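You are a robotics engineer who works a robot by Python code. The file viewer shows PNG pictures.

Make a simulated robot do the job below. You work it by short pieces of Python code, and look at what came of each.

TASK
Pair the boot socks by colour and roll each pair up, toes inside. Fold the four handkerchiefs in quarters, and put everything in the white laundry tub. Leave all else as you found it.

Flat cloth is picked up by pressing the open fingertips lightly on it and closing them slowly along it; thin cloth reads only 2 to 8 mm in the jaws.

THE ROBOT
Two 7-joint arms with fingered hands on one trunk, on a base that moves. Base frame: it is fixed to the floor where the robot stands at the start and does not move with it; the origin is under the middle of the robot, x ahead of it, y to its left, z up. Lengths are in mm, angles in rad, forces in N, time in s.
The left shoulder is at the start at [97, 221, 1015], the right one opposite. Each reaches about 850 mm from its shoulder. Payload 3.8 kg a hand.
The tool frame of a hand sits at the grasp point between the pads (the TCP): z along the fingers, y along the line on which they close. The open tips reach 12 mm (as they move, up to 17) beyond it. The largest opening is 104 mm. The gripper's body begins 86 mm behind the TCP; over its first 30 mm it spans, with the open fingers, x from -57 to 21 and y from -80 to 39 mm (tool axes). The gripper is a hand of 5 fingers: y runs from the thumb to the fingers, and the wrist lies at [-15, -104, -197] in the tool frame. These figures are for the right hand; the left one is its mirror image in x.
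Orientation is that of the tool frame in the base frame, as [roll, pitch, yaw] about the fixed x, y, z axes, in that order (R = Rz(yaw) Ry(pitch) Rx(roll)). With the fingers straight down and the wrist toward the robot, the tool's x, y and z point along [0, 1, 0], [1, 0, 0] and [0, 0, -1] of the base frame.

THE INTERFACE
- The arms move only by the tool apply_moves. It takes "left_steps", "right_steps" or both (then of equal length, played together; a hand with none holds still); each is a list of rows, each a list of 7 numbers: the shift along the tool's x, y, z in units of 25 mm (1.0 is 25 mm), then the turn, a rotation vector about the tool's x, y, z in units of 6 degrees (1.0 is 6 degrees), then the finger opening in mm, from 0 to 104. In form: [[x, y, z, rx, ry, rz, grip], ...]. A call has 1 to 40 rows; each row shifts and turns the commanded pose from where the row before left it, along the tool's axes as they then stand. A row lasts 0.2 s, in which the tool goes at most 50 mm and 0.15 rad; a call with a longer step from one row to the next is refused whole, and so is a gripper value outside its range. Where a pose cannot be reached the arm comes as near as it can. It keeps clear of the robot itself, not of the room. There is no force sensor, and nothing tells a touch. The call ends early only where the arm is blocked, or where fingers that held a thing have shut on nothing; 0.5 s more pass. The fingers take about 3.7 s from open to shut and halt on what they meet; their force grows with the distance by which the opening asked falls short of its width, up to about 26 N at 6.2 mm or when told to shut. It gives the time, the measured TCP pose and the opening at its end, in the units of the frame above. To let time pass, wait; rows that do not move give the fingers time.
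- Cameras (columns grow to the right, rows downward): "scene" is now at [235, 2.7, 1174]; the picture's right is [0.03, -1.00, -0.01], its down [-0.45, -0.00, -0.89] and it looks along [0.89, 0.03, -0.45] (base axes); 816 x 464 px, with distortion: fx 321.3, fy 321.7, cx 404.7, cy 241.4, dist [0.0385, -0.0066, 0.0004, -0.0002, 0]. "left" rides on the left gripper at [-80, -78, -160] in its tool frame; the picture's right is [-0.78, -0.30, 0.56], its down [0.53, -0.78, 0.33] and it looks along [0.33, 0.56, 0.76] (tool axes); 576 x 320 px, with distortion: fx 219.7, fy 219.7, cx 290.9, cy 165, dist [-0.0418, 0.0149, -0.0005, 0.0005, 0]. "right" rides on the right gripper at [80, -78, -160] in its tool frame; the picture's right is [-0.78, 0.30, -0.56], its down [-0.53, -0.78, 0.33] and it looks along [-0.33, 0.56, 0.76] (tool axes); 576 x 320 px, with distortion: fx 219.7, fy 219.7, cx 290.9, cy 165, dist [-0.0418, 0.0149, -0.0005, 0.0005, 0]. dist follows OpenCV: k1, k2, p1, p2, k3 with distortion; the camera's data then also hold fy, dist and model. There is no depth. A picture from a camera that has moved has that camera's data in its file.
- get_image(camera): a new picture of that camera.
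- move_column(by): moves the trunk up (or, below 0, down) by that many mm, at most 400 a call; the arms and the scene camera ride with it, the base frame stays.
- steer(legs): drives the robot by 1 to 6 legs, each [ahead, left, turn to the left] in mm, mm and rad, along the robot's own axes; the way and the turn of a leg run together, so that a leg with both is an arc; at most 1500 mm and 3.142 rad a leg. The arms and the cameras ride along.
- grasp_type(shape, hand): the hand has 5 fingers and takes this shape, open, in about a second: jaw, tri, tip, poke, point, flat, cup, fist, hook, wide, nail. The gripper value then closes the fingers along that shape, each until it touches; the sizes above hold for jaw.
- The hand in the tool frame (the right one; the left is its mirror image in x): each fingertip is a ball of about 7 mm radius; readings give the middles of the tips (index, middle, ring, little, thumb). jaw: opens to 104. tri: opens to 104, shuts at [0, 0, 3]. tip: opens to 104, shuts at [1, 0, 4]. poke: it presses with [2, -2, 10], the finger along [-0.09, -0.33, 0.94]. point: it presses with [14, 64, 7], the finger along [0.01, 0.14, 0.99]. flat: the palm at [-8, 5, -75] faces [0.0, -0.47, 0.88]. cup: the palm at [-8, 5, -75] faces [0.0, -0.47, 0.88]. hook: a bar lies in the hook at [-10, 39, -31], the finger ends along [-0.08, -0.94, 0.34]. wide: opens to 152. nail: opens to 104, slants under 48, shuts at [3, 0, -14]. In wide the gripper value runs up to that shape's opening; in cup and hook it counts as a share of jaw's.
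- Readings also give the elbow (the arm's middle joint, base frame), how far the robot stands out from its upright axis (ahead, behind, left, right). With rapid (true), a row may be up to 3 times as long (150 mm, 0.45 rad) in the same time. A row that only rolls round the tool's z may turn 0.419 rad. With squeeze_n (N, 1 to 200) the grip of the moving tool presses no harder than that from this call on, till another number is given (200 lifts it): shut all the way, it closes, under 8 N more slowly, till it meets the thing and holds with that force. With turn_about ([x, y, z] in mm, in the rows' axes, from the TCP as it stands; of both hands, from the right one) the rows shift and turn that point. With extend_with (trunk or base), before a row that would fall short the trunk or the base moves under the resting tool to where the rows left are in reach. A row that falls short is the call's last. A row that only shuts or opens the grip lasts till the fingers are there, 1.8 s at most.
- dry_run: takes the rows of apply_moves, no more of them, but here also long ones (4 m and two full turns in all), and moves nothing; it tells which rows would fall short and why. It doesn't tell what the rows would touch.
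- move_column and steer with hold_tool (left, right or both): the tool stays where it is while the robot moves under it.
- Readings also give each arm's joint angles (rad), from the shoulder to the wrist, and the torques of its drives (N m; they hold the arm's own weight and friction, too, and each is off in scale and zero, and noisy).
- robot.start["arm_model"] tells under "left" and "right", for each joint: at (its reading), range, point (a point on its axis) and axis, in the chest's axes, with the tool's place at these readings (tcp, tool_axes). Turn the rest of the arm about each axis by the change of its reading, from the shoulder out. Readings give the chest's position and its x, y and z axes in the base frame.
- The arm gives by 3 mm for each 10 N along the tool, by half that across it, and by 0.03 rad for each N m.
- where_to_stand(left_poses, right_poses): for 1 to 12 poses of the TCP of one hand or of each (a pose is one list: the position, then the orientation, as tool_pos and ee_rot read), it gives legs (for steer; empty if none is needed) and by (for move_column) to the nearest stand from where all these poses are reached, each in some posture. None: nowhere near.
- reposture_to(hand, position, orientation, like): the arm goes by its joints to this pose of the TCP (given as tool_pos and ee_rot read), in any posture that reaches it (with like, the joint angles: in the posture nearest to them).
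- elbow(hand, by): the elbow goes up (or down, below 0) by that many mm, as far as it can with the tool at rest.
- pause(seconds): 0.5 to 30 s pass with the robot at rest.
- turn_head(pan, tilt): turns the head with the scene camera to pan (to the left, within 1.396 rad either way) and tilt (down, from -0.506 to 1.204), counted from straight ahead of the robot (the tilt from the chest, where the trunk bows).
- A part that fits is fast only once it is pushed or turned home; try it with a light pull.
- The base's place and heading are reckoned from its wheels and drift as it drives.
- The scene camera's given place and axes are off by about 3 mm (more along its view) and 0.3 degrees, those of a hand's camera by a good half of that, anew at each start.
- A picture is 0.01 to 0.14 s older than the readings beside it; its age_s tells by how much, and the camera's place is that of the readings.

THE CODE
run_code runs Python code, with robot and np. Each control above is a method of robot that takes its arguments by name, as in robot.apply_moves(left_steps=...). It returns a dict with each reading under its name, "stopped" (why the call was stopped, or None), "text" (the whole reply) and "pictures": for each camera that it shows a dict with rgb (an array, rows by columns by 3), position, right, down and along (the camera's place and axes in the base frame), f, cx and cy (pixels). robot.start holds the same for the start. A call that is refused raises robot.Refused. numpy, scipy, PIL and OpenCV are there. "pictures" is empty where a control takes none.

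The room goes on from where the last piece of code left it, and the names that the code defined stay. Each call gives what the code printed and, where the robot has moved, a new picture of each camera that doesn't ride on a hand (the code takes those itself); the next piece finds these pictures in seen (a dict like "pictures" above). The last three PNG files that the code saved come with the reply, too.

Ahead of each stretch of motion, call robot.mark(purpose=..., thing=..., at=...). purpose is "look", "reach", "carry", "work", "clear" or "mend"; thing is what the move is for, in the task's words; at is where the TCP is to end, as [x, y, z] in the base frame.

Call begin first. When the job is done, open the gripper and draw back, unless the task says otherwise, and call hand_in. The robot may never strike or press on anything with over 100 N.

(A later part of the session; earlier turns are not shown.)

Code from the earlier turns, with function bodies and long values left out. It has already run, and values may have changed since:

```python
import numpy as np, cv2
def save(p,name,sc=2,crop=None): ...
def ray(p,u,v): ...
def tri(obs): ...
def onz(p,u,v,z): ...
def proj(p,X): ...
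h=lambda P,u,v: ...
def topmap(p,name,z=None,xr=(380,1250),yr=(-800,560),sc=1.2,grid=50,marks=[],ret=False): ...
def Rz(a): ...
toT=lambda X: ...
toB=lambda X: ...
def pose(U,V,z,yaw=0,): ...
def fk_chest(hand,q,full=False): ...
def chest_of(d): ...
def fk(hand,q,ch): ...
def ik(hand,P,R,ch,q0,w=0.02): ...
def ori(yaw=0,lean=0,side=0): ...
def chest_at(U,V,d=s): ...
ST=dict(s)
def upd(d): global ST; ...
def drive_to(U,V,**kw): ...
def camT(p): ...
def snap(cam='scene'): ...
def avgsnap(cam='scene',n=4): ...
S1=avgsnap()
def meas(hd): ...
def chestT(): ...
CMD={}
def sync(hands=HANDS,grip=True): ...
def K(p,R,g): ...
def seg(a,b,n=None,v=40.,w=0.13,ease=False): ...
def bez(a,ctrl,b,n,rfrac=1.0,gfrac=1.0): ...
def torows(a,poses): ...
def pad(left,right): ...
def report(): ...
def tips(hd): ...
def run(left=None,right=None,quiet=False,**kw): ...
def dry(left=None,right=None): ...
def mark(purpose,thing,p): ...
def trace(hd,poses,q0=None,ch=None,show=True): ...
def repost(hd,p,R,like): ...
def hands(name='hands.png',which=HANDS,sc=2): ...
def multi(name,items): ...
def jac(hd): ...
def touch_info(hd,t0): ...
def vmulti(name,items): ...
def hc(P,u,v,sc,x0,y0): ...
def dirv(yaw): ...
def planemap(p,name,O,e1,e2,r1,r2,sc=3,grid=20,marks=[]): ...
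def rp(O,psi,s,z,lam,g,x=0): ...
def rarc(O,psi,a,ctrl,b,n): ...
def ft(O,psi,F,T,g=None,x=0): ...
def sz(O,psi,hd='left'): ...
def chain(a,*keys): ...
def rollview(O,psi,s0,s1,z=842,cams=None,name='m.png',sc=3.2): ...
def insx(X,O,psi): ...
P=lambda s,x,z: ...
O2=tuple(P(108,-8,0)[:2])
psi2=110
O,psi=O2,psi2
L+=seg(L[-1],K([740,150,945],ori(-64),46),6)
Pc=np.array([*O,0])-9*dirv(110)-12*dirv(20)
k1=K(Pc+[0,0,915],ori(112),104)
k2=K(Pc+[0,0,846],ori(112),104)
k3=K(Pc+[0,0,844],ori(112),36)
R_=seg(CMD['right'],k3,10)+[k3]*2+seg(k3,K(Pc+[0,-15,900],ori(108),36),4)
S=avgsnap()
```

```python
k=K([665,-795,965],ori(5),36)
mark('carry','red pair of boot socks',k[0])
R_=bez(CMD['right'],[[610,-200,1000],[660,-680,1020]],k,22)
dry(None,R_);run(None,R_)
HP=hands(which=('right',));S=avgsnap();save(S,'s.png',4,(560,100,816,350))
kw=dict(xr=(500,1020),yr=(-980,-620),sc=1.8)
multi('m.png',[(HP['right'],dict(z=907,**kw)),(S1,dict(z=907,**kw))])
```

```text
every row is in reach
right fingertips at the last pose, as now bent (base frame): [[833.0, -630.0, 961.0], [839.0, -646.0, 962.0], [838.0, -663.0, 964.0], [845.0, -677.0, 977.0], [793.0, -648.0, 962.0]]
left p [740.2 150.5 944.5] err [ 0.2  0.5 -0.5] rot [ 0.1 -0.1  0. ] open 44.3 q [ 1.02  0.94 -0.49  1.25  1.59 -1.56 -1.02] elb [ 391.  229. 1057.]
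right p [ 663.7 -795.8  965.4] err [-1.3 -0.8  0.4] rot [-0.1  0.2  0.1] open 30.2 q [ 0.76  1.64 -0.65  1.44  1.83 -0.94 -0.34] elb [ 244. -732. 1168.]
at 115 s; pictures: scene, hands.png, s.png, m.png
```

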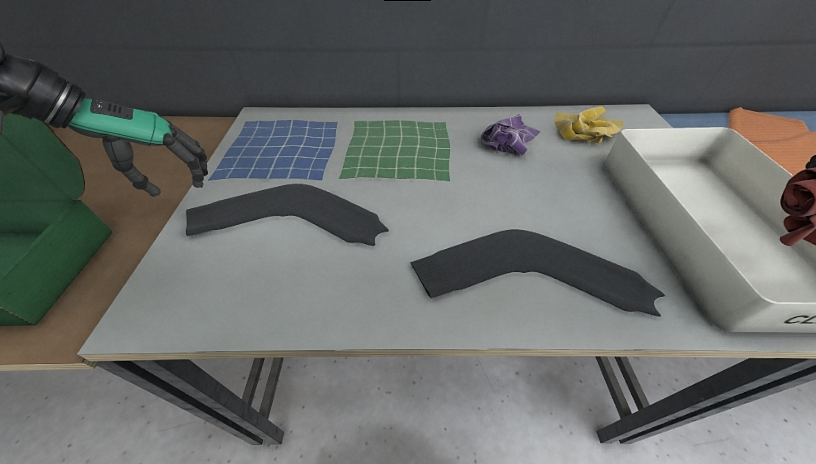

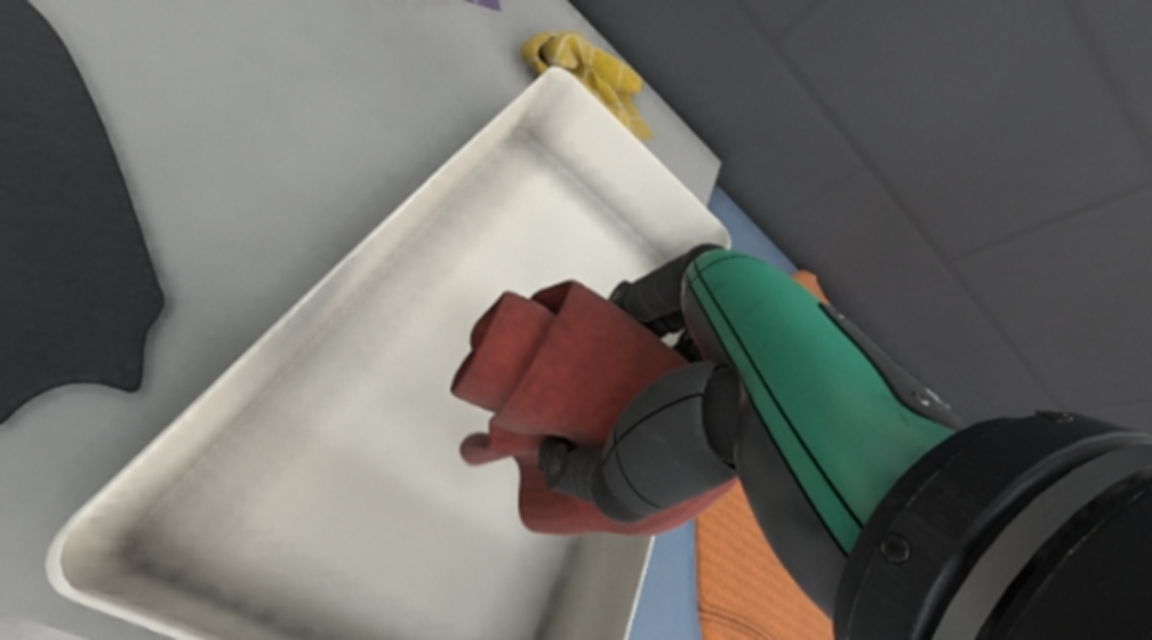

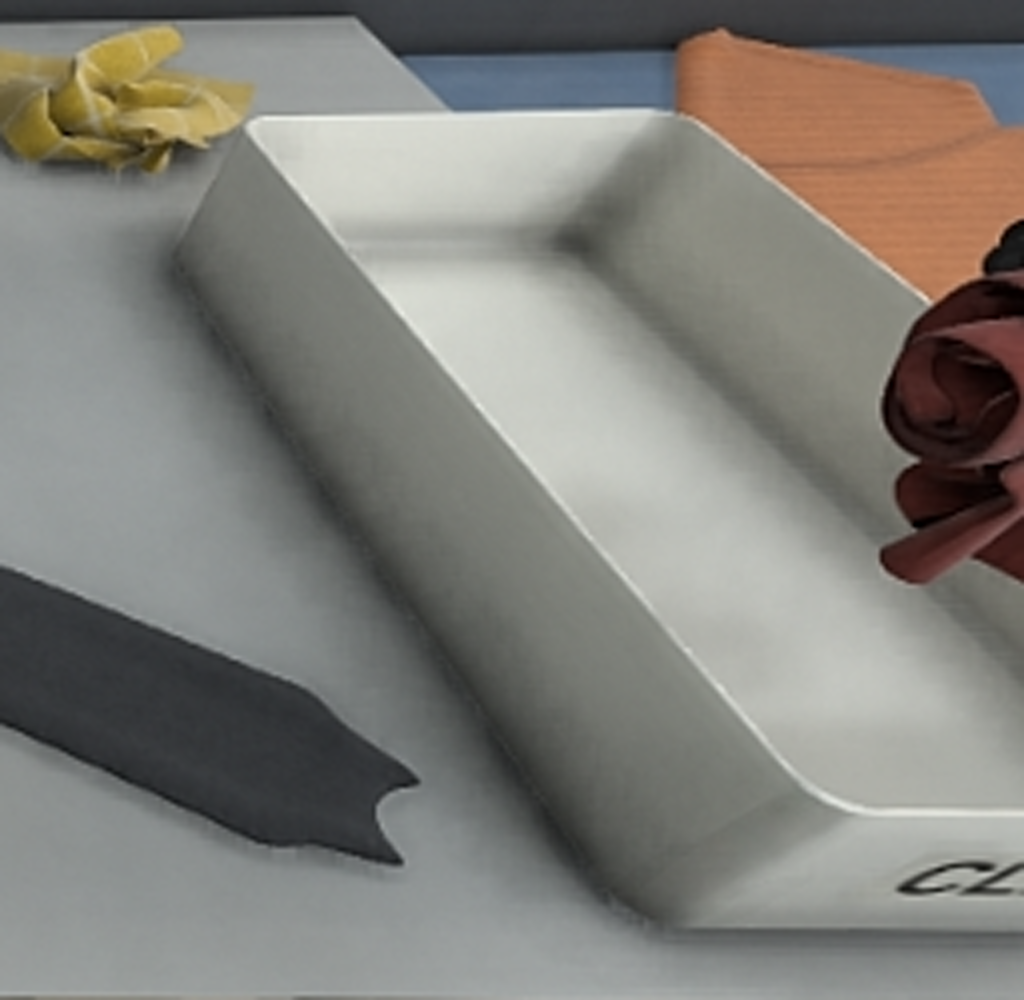

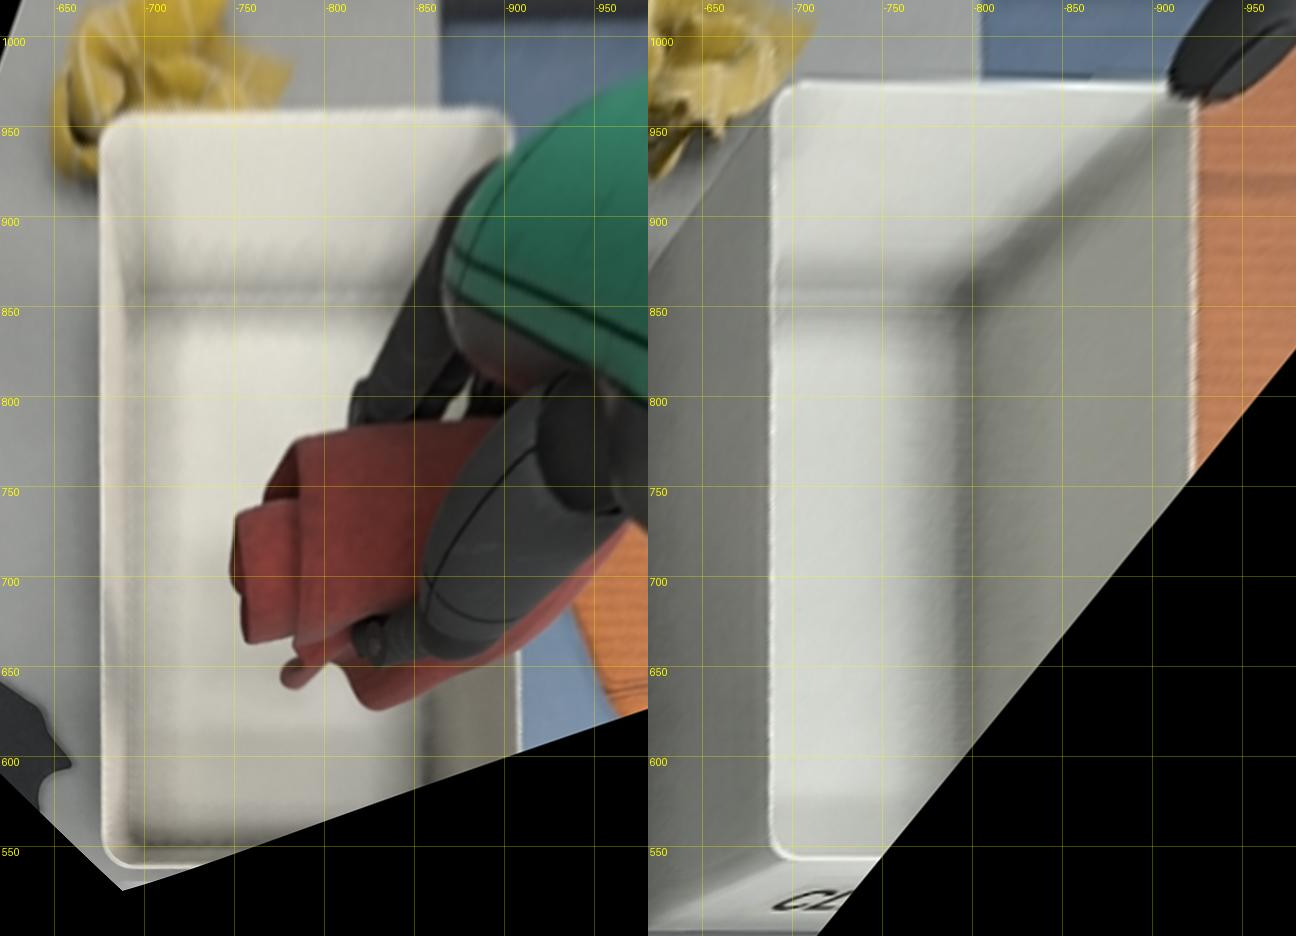

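```python
k=K([618,-788,850],ori(0),36)
mark('carry','red pair of boot socks',k[0])
R_=bez(CMD['right'],[[700,-790,890],[680,-788,868]],k,10)
run(None,R_)
hands('a.png',which=('right',))
mark('clear','red pair of boot socks',[640,-780,980])
k2=K([620,-788,852],ori(0),84)
R_=seg(k,k2,8)+[k2]+bez(k2,[[624,-788,930]],K([650,-770,985],ori(8),84),6)
run(None,R_)
HP=hands(which=('right',))
```

```text
left p [740.4 150.3 944.5] err [ 0.4  0.3 -0.5] rot [ 0.1 -0.1  0. ] open 44.3 q [ 1.02  0.94 -0.49  1.25  1.59 -1.56 -1.02] elb [ 391.  229. 1057.]
right p [ 617.2 -788.2  850.6] err [-0.8 -0.2  0.6] rot [-0.2 -0.1  0. ] open 30.2 q [ 0.63  1.77 -0.97  1.61  1.95 -0.47 -0.3 ] elb [ 224. -730. 1191.]
left p [740.6 150.2 944.4] err [ 0.6  0.2 -0.6] rot [ 0.1 -0.1  0. ] open 44.3 q [ 1.02  0.94 -0.49  1.25  1.59 -1.56 -1.02] elb [ 391.  229. 1057.]
right p [ 648.7 -770.8  984.9] err [-1.3 -0.8 -0.1] rot [-0.   0.   0.1] open 86.0 q [ 0.74  1.75 -0.66  1.56  1.93 -0.9  -0.35] elb [ 225. -730. 1195.]
at 123 s; pictures: scene, a.png, hands.png
```

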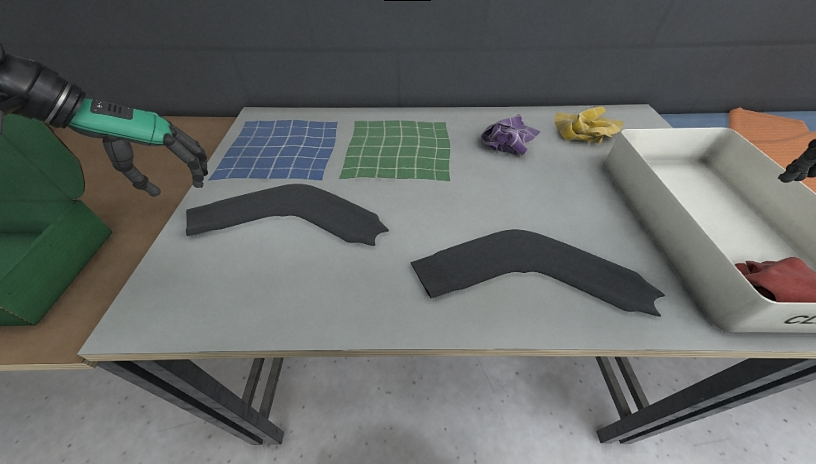

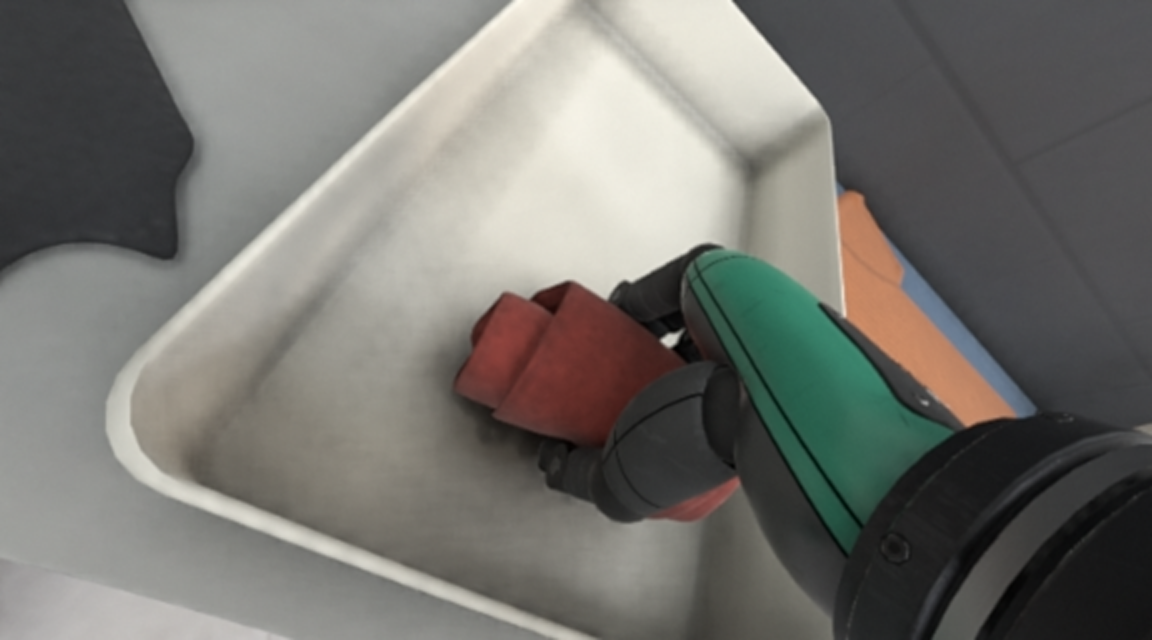

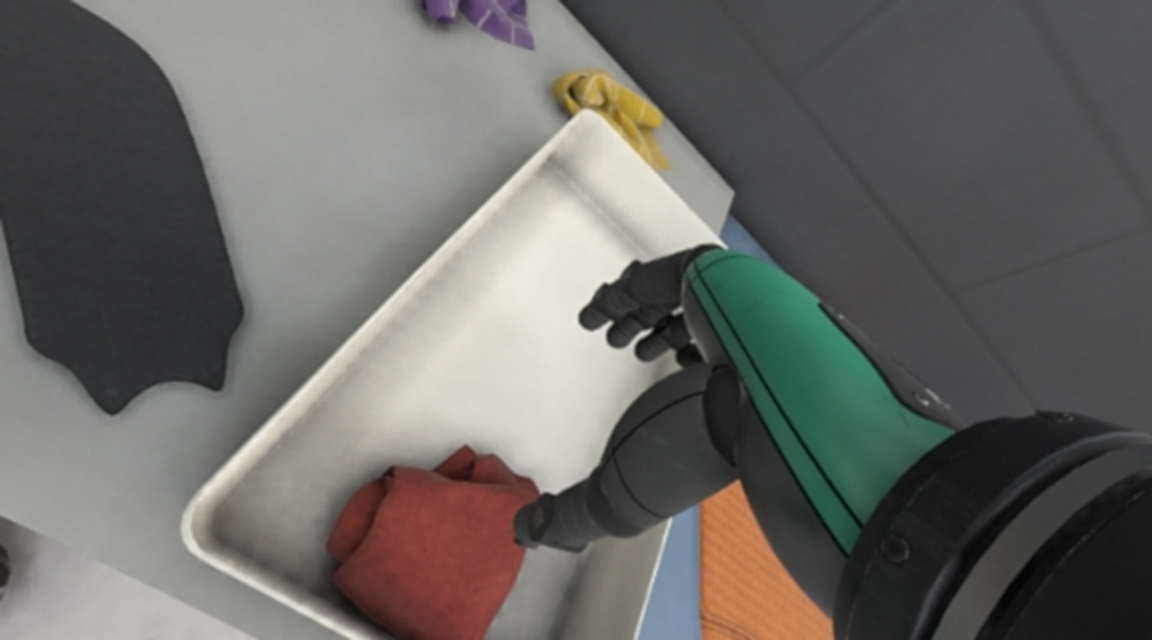

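```python
S=avgsnap();save(S,'s.png',8,(696,220,816,340));save(HP['right'],'a.png',6,(130,190,310,320))
topmap(HP['right'],'m.png',z=855,xr=(500,760),yr=(-920,-660),sc=3)
```

```text
at 123 s; pictures: s.png, a.png, m.png
```

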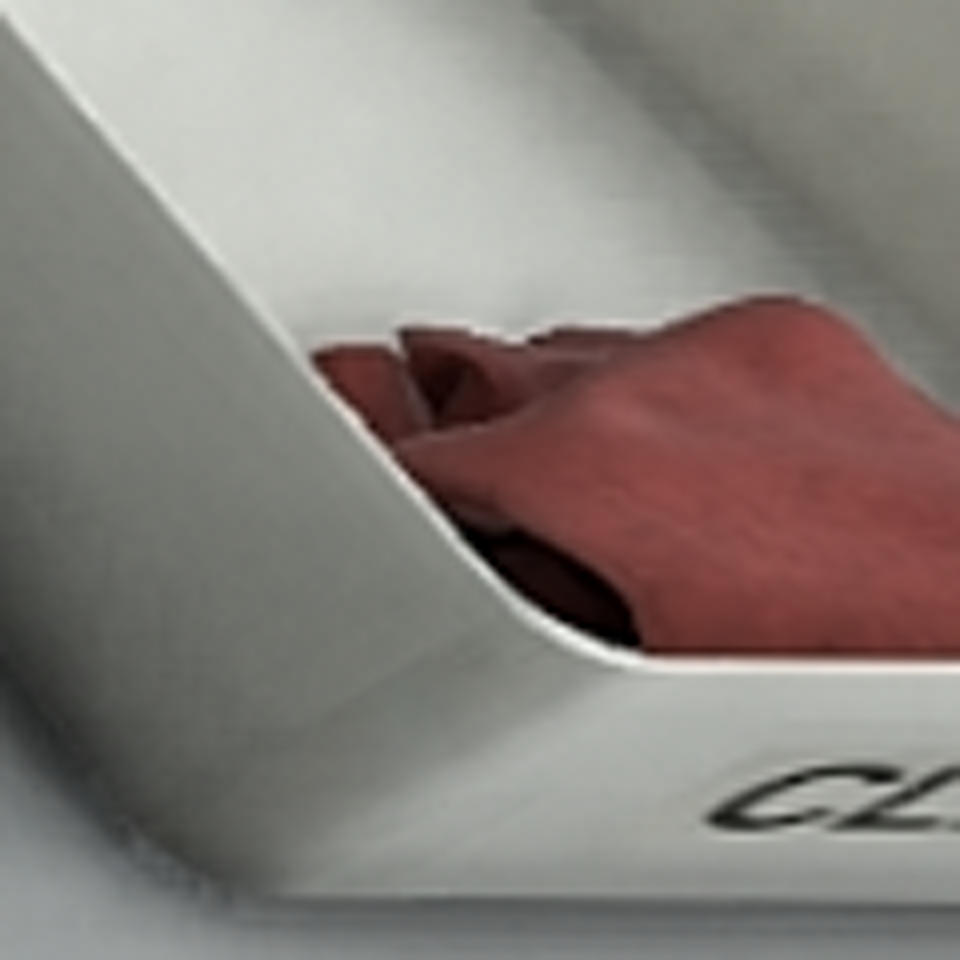

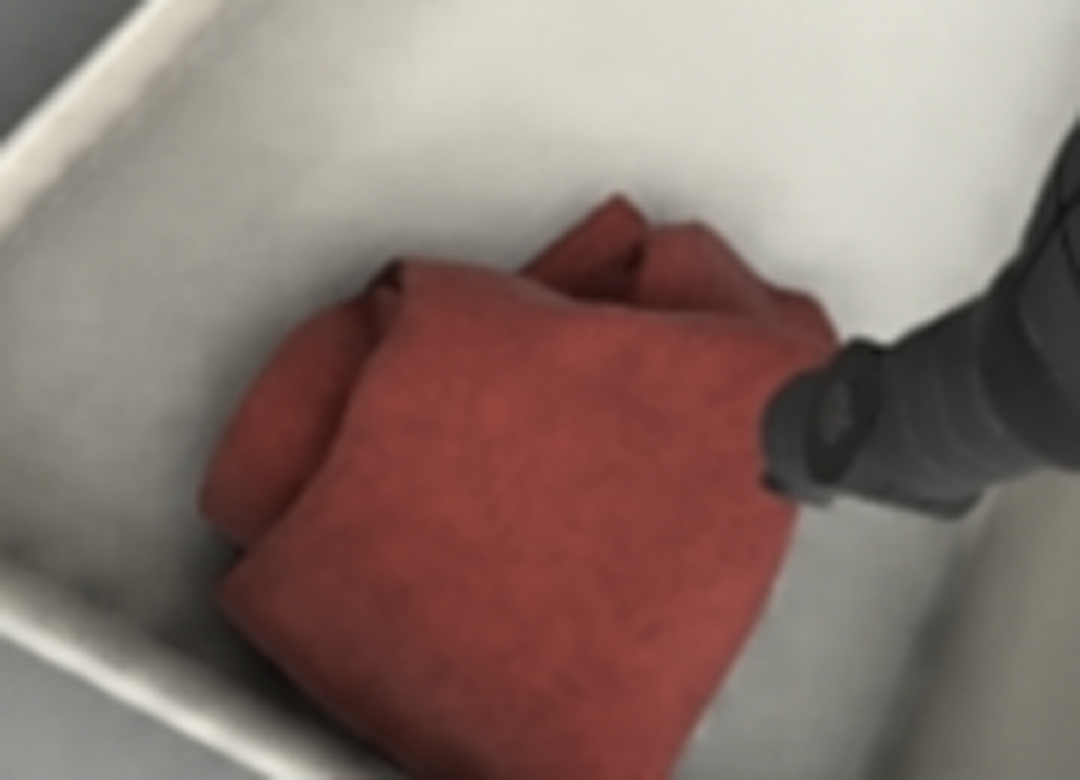

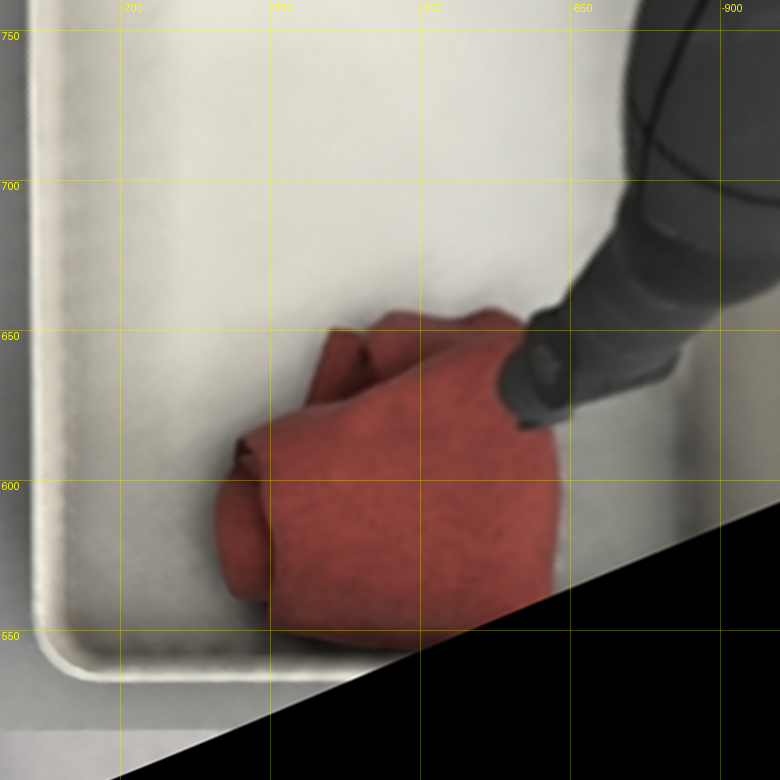

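```python
def touch(targets,z0,zmin,step=3,press=2.0):
    """targets: {hand:(xy,R,g)}; step down till the arm gives by `press` mm"""
    z=dict(z0);done={hd:False for hd in targets};e0={hd:min(0.6,max(-0.8,meas(hd)[0][2]-CMD[hd][0][2])) for hd in targets}
    while not all(done.values()):
        a={}
        for hd,(xy,R,g) in targets.items():
            if not done[hd]:a[hd]=[K([xy[0],xy[1],z[hd]],R,g)]
        run(a.get('left'),a.get('right'),quiet=True)
        for hd in a:
            e=meas(hd)[0][2]-z[hd]-e0[hd];print(hd,z[hd],round(e,1),end='; ')
            if e>press or z[hd]-step<zmin:done[hd]=True
            else:z[hd]-=step if e<0.8 else 2
    print();return {hd:meas(hd)[0][2] for hd in targets}
pl=np.array([641,-280,0.]);pr=np.array([600,-576,0.])
mark('reach','grey boot sock',pr+[0,0,836])
kl=K(pl+[0,0,850],ori(-66),44);kr=K(pr+[0,0,846],ori(60),44)
L=bez(CMD['left'],[pl+[10,20,960]],kl,15,rfrac=.8)
R_=bez(CMD['right'],[pr+[5,-10,1010]],kr,15,rfrac=.7,gfrac=.7)
dry(L,R_);run(L,R_)
zc=touch({'left':(pl,ori(-66),44),'right':(pr,ori(60),44)},{'left':841,'right':836},826);print(zc)
HP=hands()
```

```text
every row is in reach
left fingertips at the last pose, as now bent (base frame): [[698.0, -170.0, 845.0], [712.0, -160.0, 845.0], [726.0, -151.0, 849.0], [739.0, -142.0, 861.0], [668.0, -116.0, 846.0]]
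right fingertips at the last pose, as now bent (base frame): [[715.0, -392.0, 842.0], [731.0, -398.0, 842.0], [747.0, -403.0, 846.0], [760.0, -407.0, 861.0], [691.0, -489.0, 843.0]]
left p [ 641.1 -280.1  849.2] err [ 0.1 -0.1 -0.8] rot [0.  0.1 0. ] open 44.3 q [ 0.93  0.39 -1.    1.78  0.94 -1.23 -0.08] elb [440.  90. 968.]
right p [ 599.1 -576.8  846.9] err [-0.9 -0.8  0.9] rot [-0.1  0.  -0.1] open 44.3 q [ 0.69  1.58 -0.88  1.85  2.08 -0.86 -1.06] elb [ 253. -732. 1147.]
left 841 3.6; right 836 1.4; right 834 3.0; 
{'left': np.float64(843.8), 'right': np.float64(837.6)}
at 128 s; pictures: scene, hands.png
```

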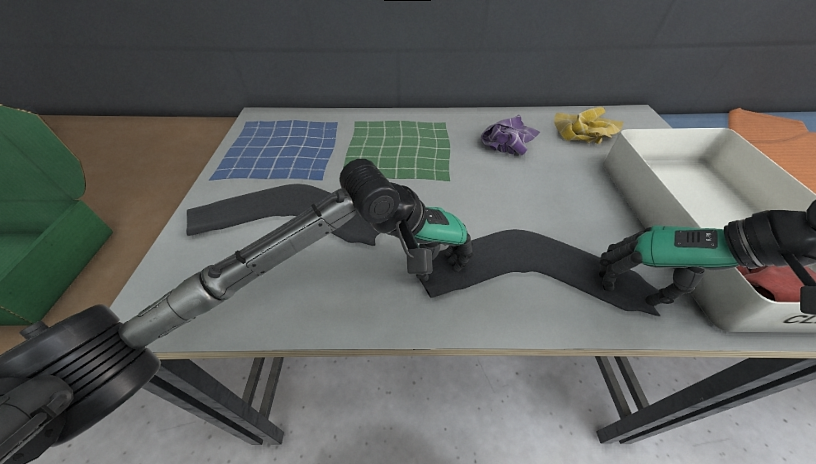

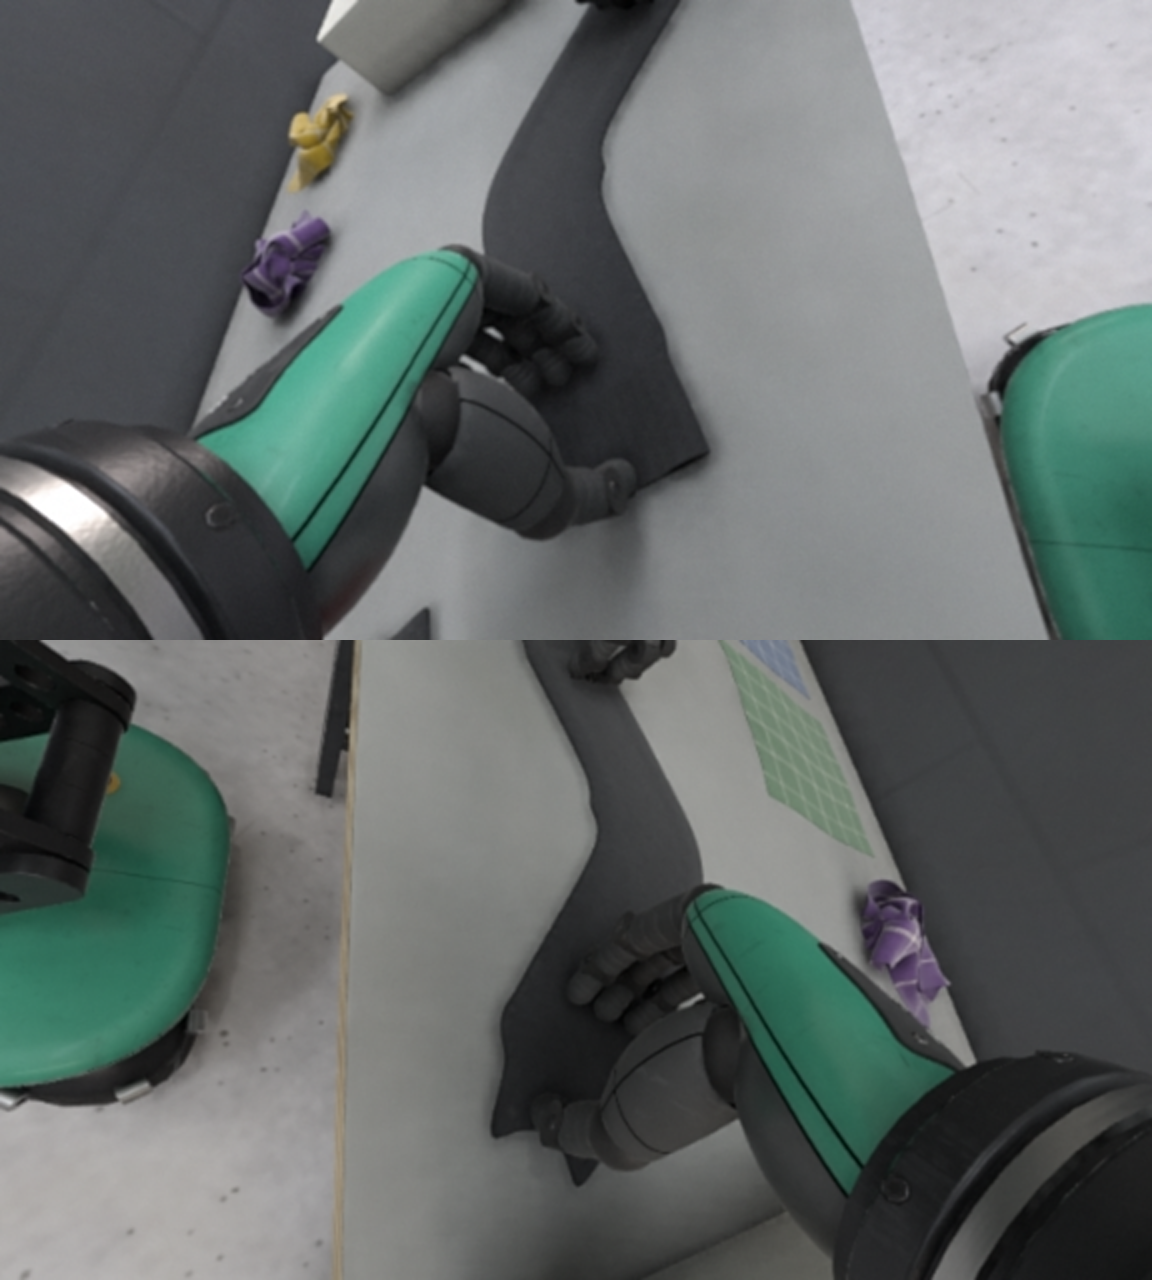

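```python
kl=K(pl+15*dirv(-66)+[0,0,840.5],ori(-66),0);kr=K(pr+15*dirv(60)+[0,0,834],ori(60),0)
run(seg(CMD['left'],kl,9)+[kl]*2,seg(CMD['right'],kr,9)+[kr]*2,squeeze_n=8)
print(ST['left_fingertips'],ST['right_fingertips'])
if min(ST['left_opening'],ST['right_opening'])>1.5:
    mark('carry','grey boot sock',[785,-110,915])
    kl=K([817,154,918],ori(-66),0);kr=K([785,-110,915],ori(60),0)
    L=bez(CMD['left'],[CMD['left'][0]+[0,0,120],kl[0]+[-40,-100,40]],kl,16)
    R_=bez(CMD['right'],[CMD['right'][0]+[0,0,124],kr[0]+[-40,-100,40]],kr,16)
    run(L,R_)
HP=hands();S=avgsnap();save(S,'s.png',4,(120,120,480,320))
```

```text
left p [ 647.8 -294.2  842.4] err [ 0.7 -0.5  1.9] rot [-0.3 -0.1  0. ] open 11.5 q [ 0.93  0.35 -1.01  1.72  0.92 -1.2  -0.09] elb [443.  77. 967.]
right p [ 606.8 -563.3  836.8] err [-0.7 -0.3  2.8] rot [-0.1 -0.1 -0. ] open 11.9 q [ 0.69  1.52 -0.87  1.84  2.01 -0.85 -1.02] elb [ 261. -731. 1133.]
[[-6.1, 9.8, 3.6], [10.1, 10.7, 3.2], [27.4, 8.6, -0.3], [42.6, 11.2, -12.2], [-1.1, -5.2, 1.2]] [[6.1, 10.2, 2.5], [-10.9, 12.7, 2.8], [-27.4, 8.5, 0.8], [-43.8, 10.3, -11.8], [1.3, -6.8, 0.5]]
left p [817.5 154.1 916.7] err [ 0.5  0.1 -1.3] rot [0.2 0.3 0. ] open 6.1 q [ 1.4   0.6  -0.64  0.5   1.42 -1.56 -1.37] elb [ 477.  152. 1101.]
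right p [ 785.5 -110.6  914.8] err [ 0.5 -0.6 -0.2] rot [-0.1 -0.3  0. ] open 5.4 q [ 1.36  0.06 -1.1   1.03  1.18 -1.12 -0.23] elb [ 508. -432. 1068.]
at 135 s; pictures: scene, hands.png, s.png
```

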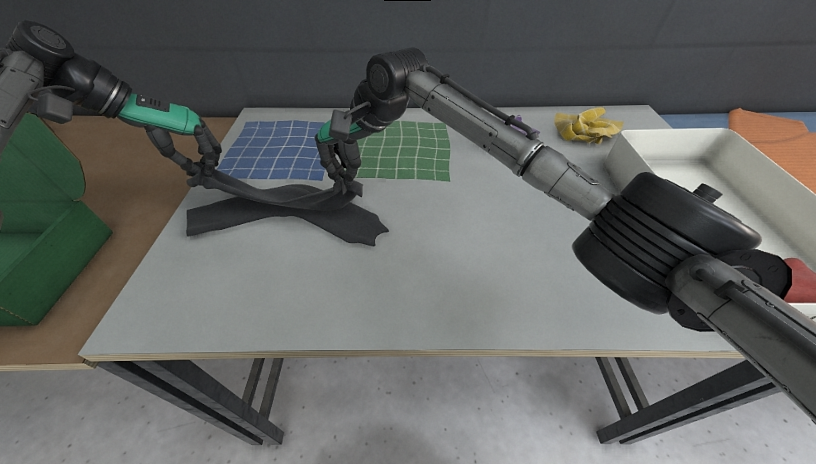

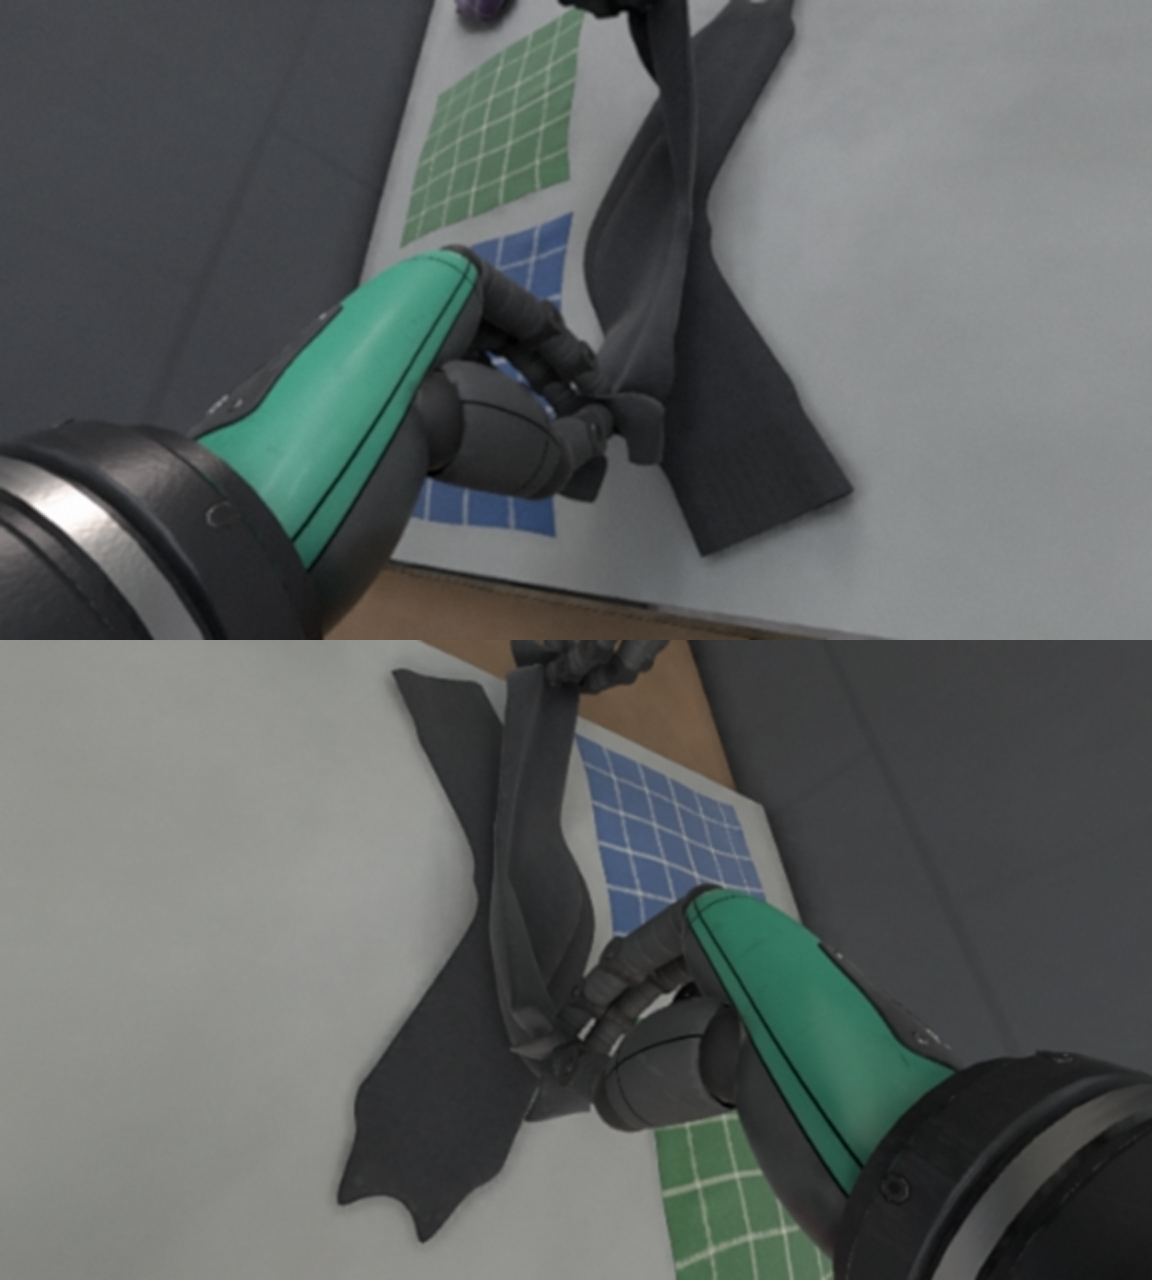

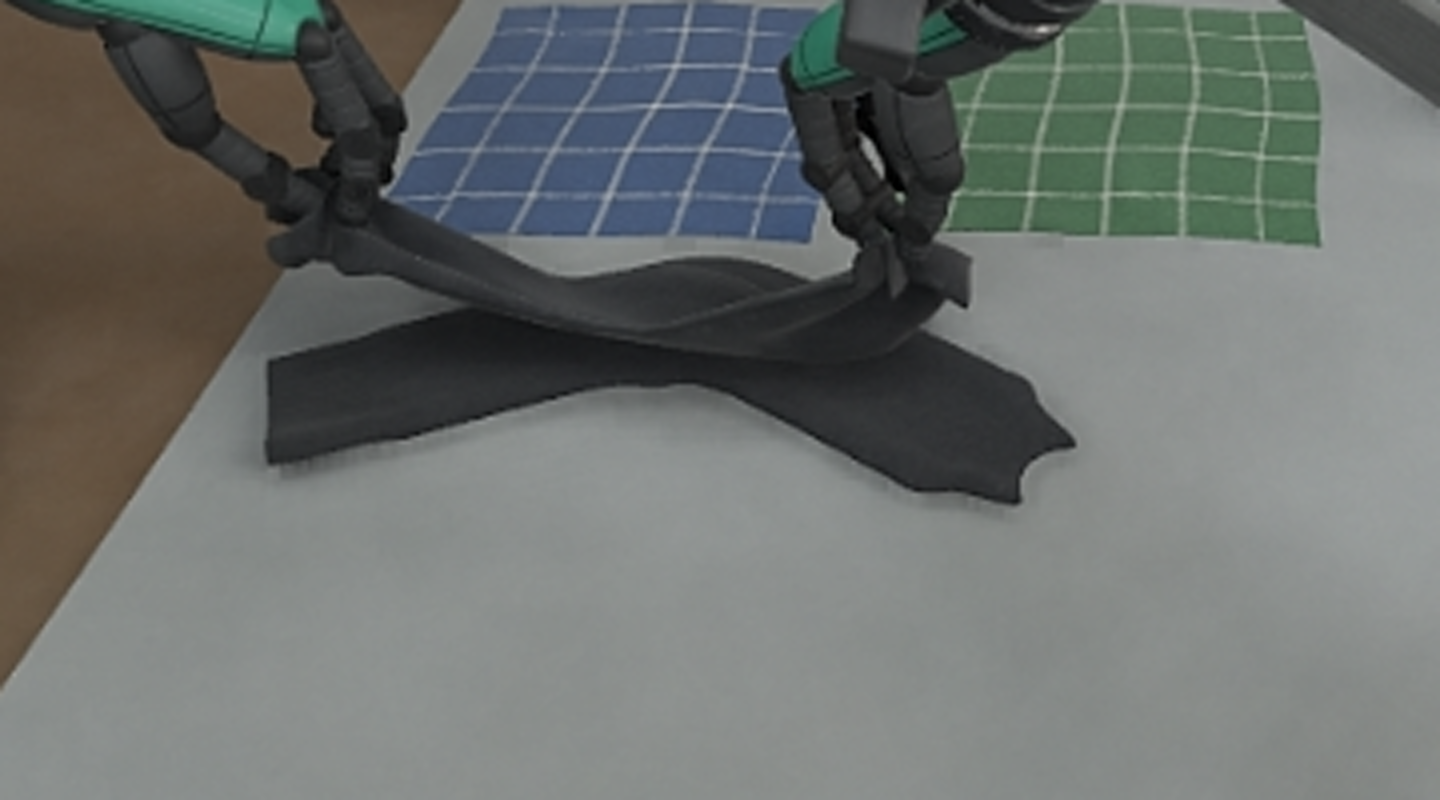

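```python
kl=K([777,159,850],ori(-66),0);kr=K([746,-115,846],ori(60),0)
mark('carry','grey boot sock',kr[0])
L=bez(CMD['left'],[[815,155,880]],kl,7);R_=bez(CMD['right'],[[783,-111,877]],kr,7)
run(L,R_)
HP=hands();S=avgsnap();save(S,'s.png',4,(120,120,480,320))
```

```text
left p [777.  159.3 849.1] err [ 0.   0.3 -0.9] rot [0.1 0.3 0.1] open 6.1 q [ 1.08  0.74 -0.56  0.85  1.5  -1.48 -1.31] elb [ 428.  189. 1041.]
right p [ 746.4 -115.7  846.2] err [ 0.4 -0.7  0.2] rot [-0.1  0.   0. ] open 5.4 q [ 1.23  0.17 -1.18  1.23  1.1  -1.03 -0.13] elb [ 492. -462. 1028.]
at 137 s; pictures: scene, hands.png, s.png
```

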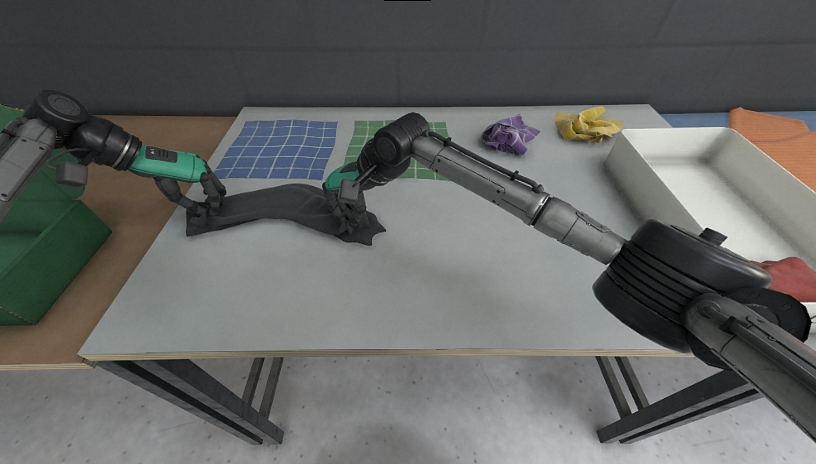

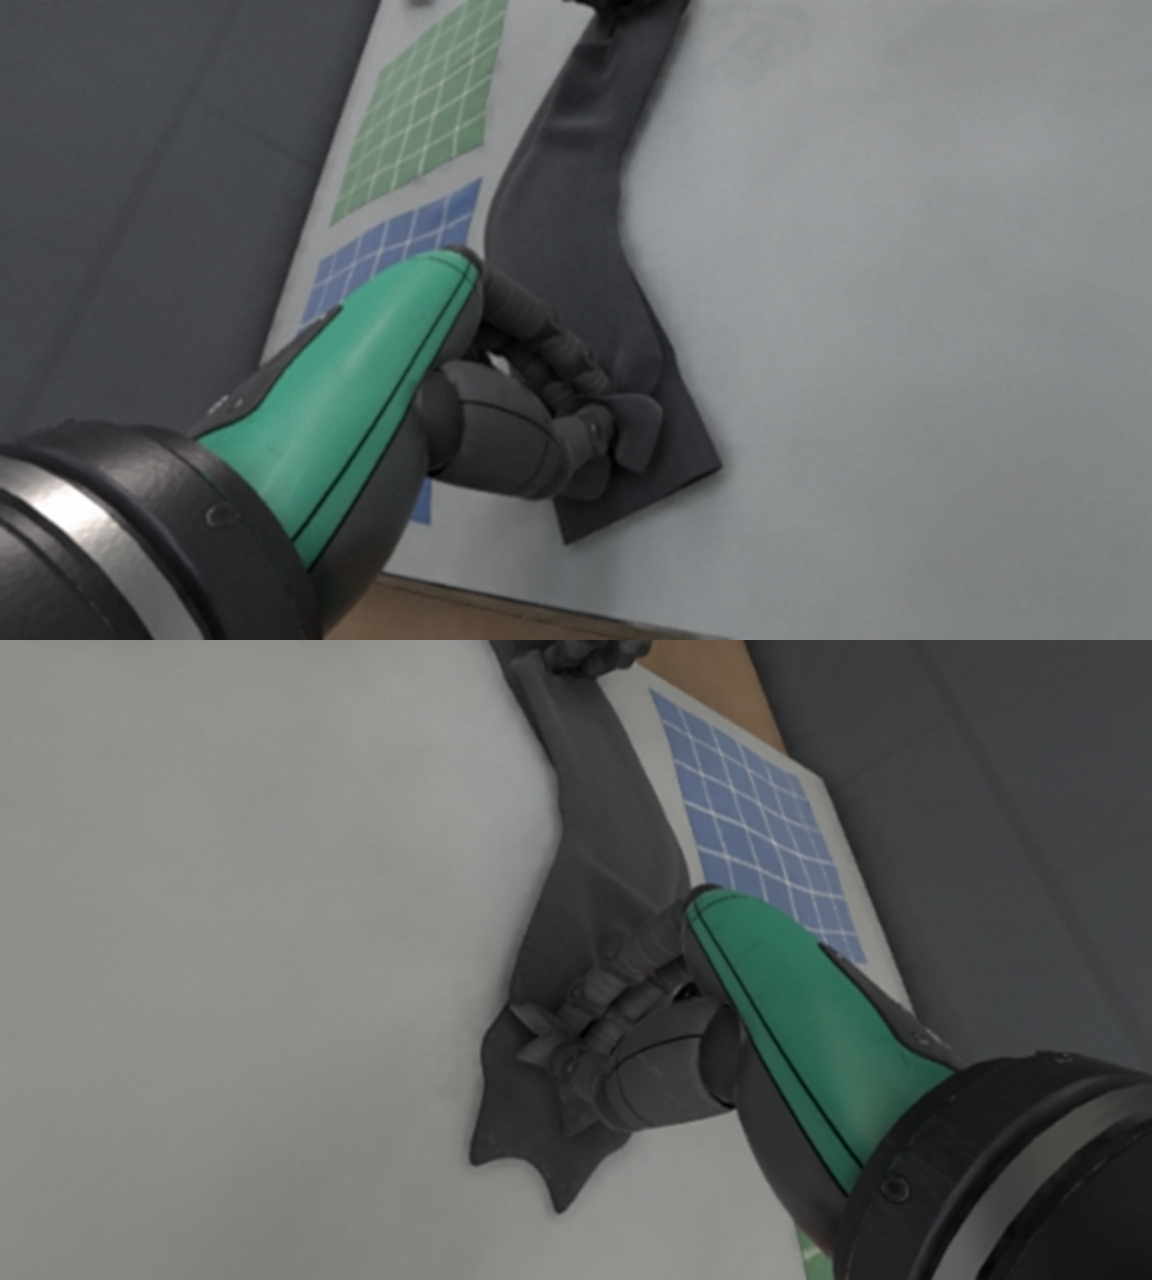

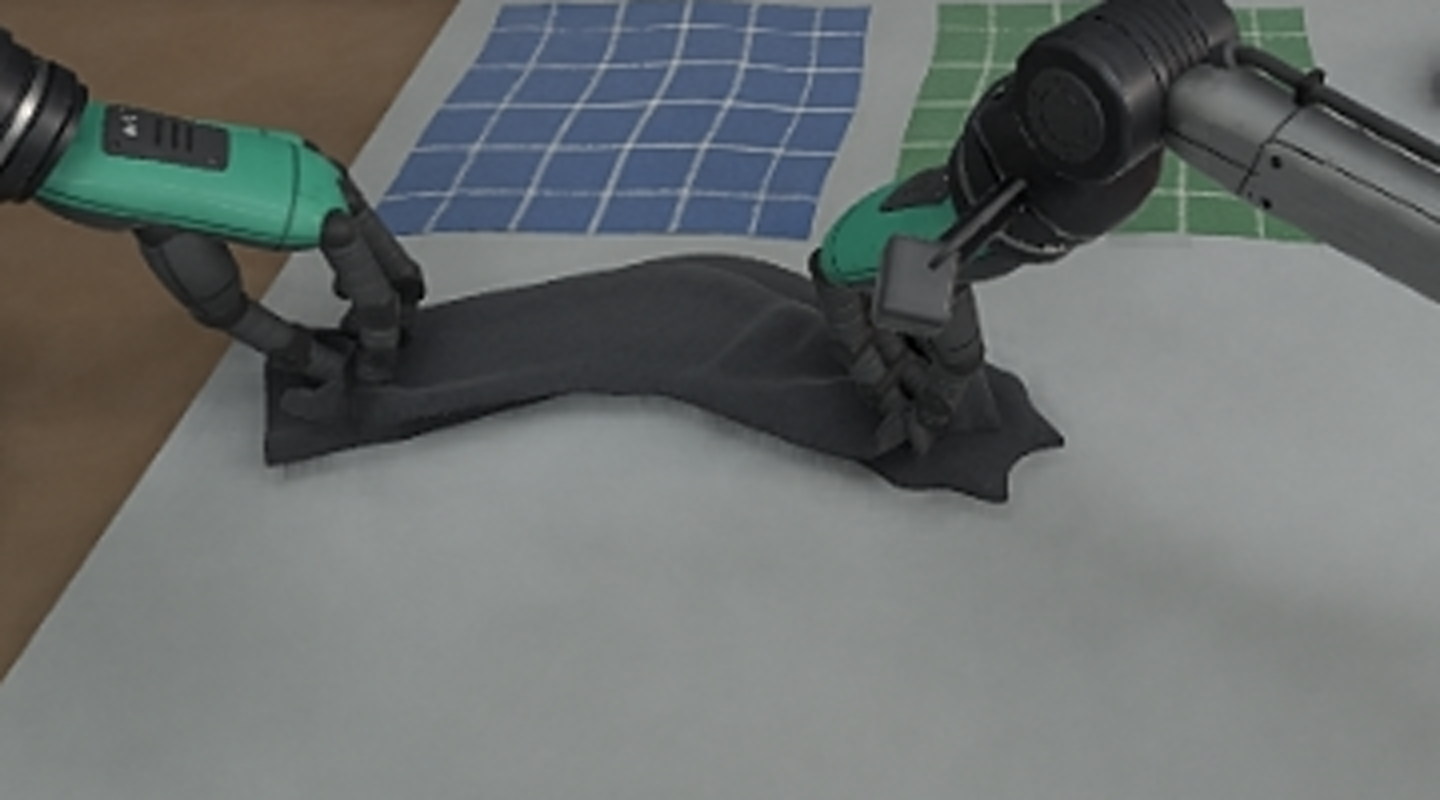

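```python
mark('clear','grey boot sock',[640,-420,990])
a=np.array([776,162,848.]);b=np.array([742,-122,843.])
L=chain(CMD['left'],(K(a,ori(-66),0),1),(K(a-24*dirv(-66),ori(-66),52),8),(K(a-24*dirv(-66)+[0,0,50],ori(-66),56),3))
R_=chain(CMD['right'],(K(b,ori(60),0),1),(K(b-26*dirv(60),ori(60),56),8),(K(b-30*dirv(60)+[0,0,50],ori(60),60),3))
L+=bez(L[-1],[[740,120,945]],K([610,-70,950],ori(-110),70),9)
R_+=bez(R_[-1],[[700,-230,985]],K([620,-450,990],ori(60),60),9)
run(L,R_)
HP=hands();S=avgsnap()
kw=dict(z=833,xr=(660,940),yr=(-230,250),sc=2.2)
vmulti('m.png',[(S,kw)])
for U in (1000,1050,1100):
    print(U,robot.where_to_stand(left_poses=[pose(U,-50,840)],right_poses=[pose(U,-450,840)])['text'])
```

```text
left p [611.3 -71.5 950. ] err [ 1.3 -1.5  0. ] rot [0.1 0.4 0. ] open 69.5 q [ 0.96  0.77 -0.63  1.8   1.73 -1.73 -1.04] elb [ 410.  192. 1022.]
right p [ 619.4 -450.4  990. ] err [-0.6 -0.4  0. ] rot [ 0.  -0.  -0.2] open 58.3 q [ 0.98  1.33 -0.68  2.06  1.76 -1.21 -0.41] elb [ 308. -719. 1112.]
1000 legs: [[150.0, 0.0, 0.0]]
by: -100.0
1050 legs: [[225.0, 0.0, 0.0]]
by: -100.0
1100 legs: [[225.0, 0.0, 0.0]]
by: -100.0
at 142 s; pictures: scene, hands.png, m.png
```

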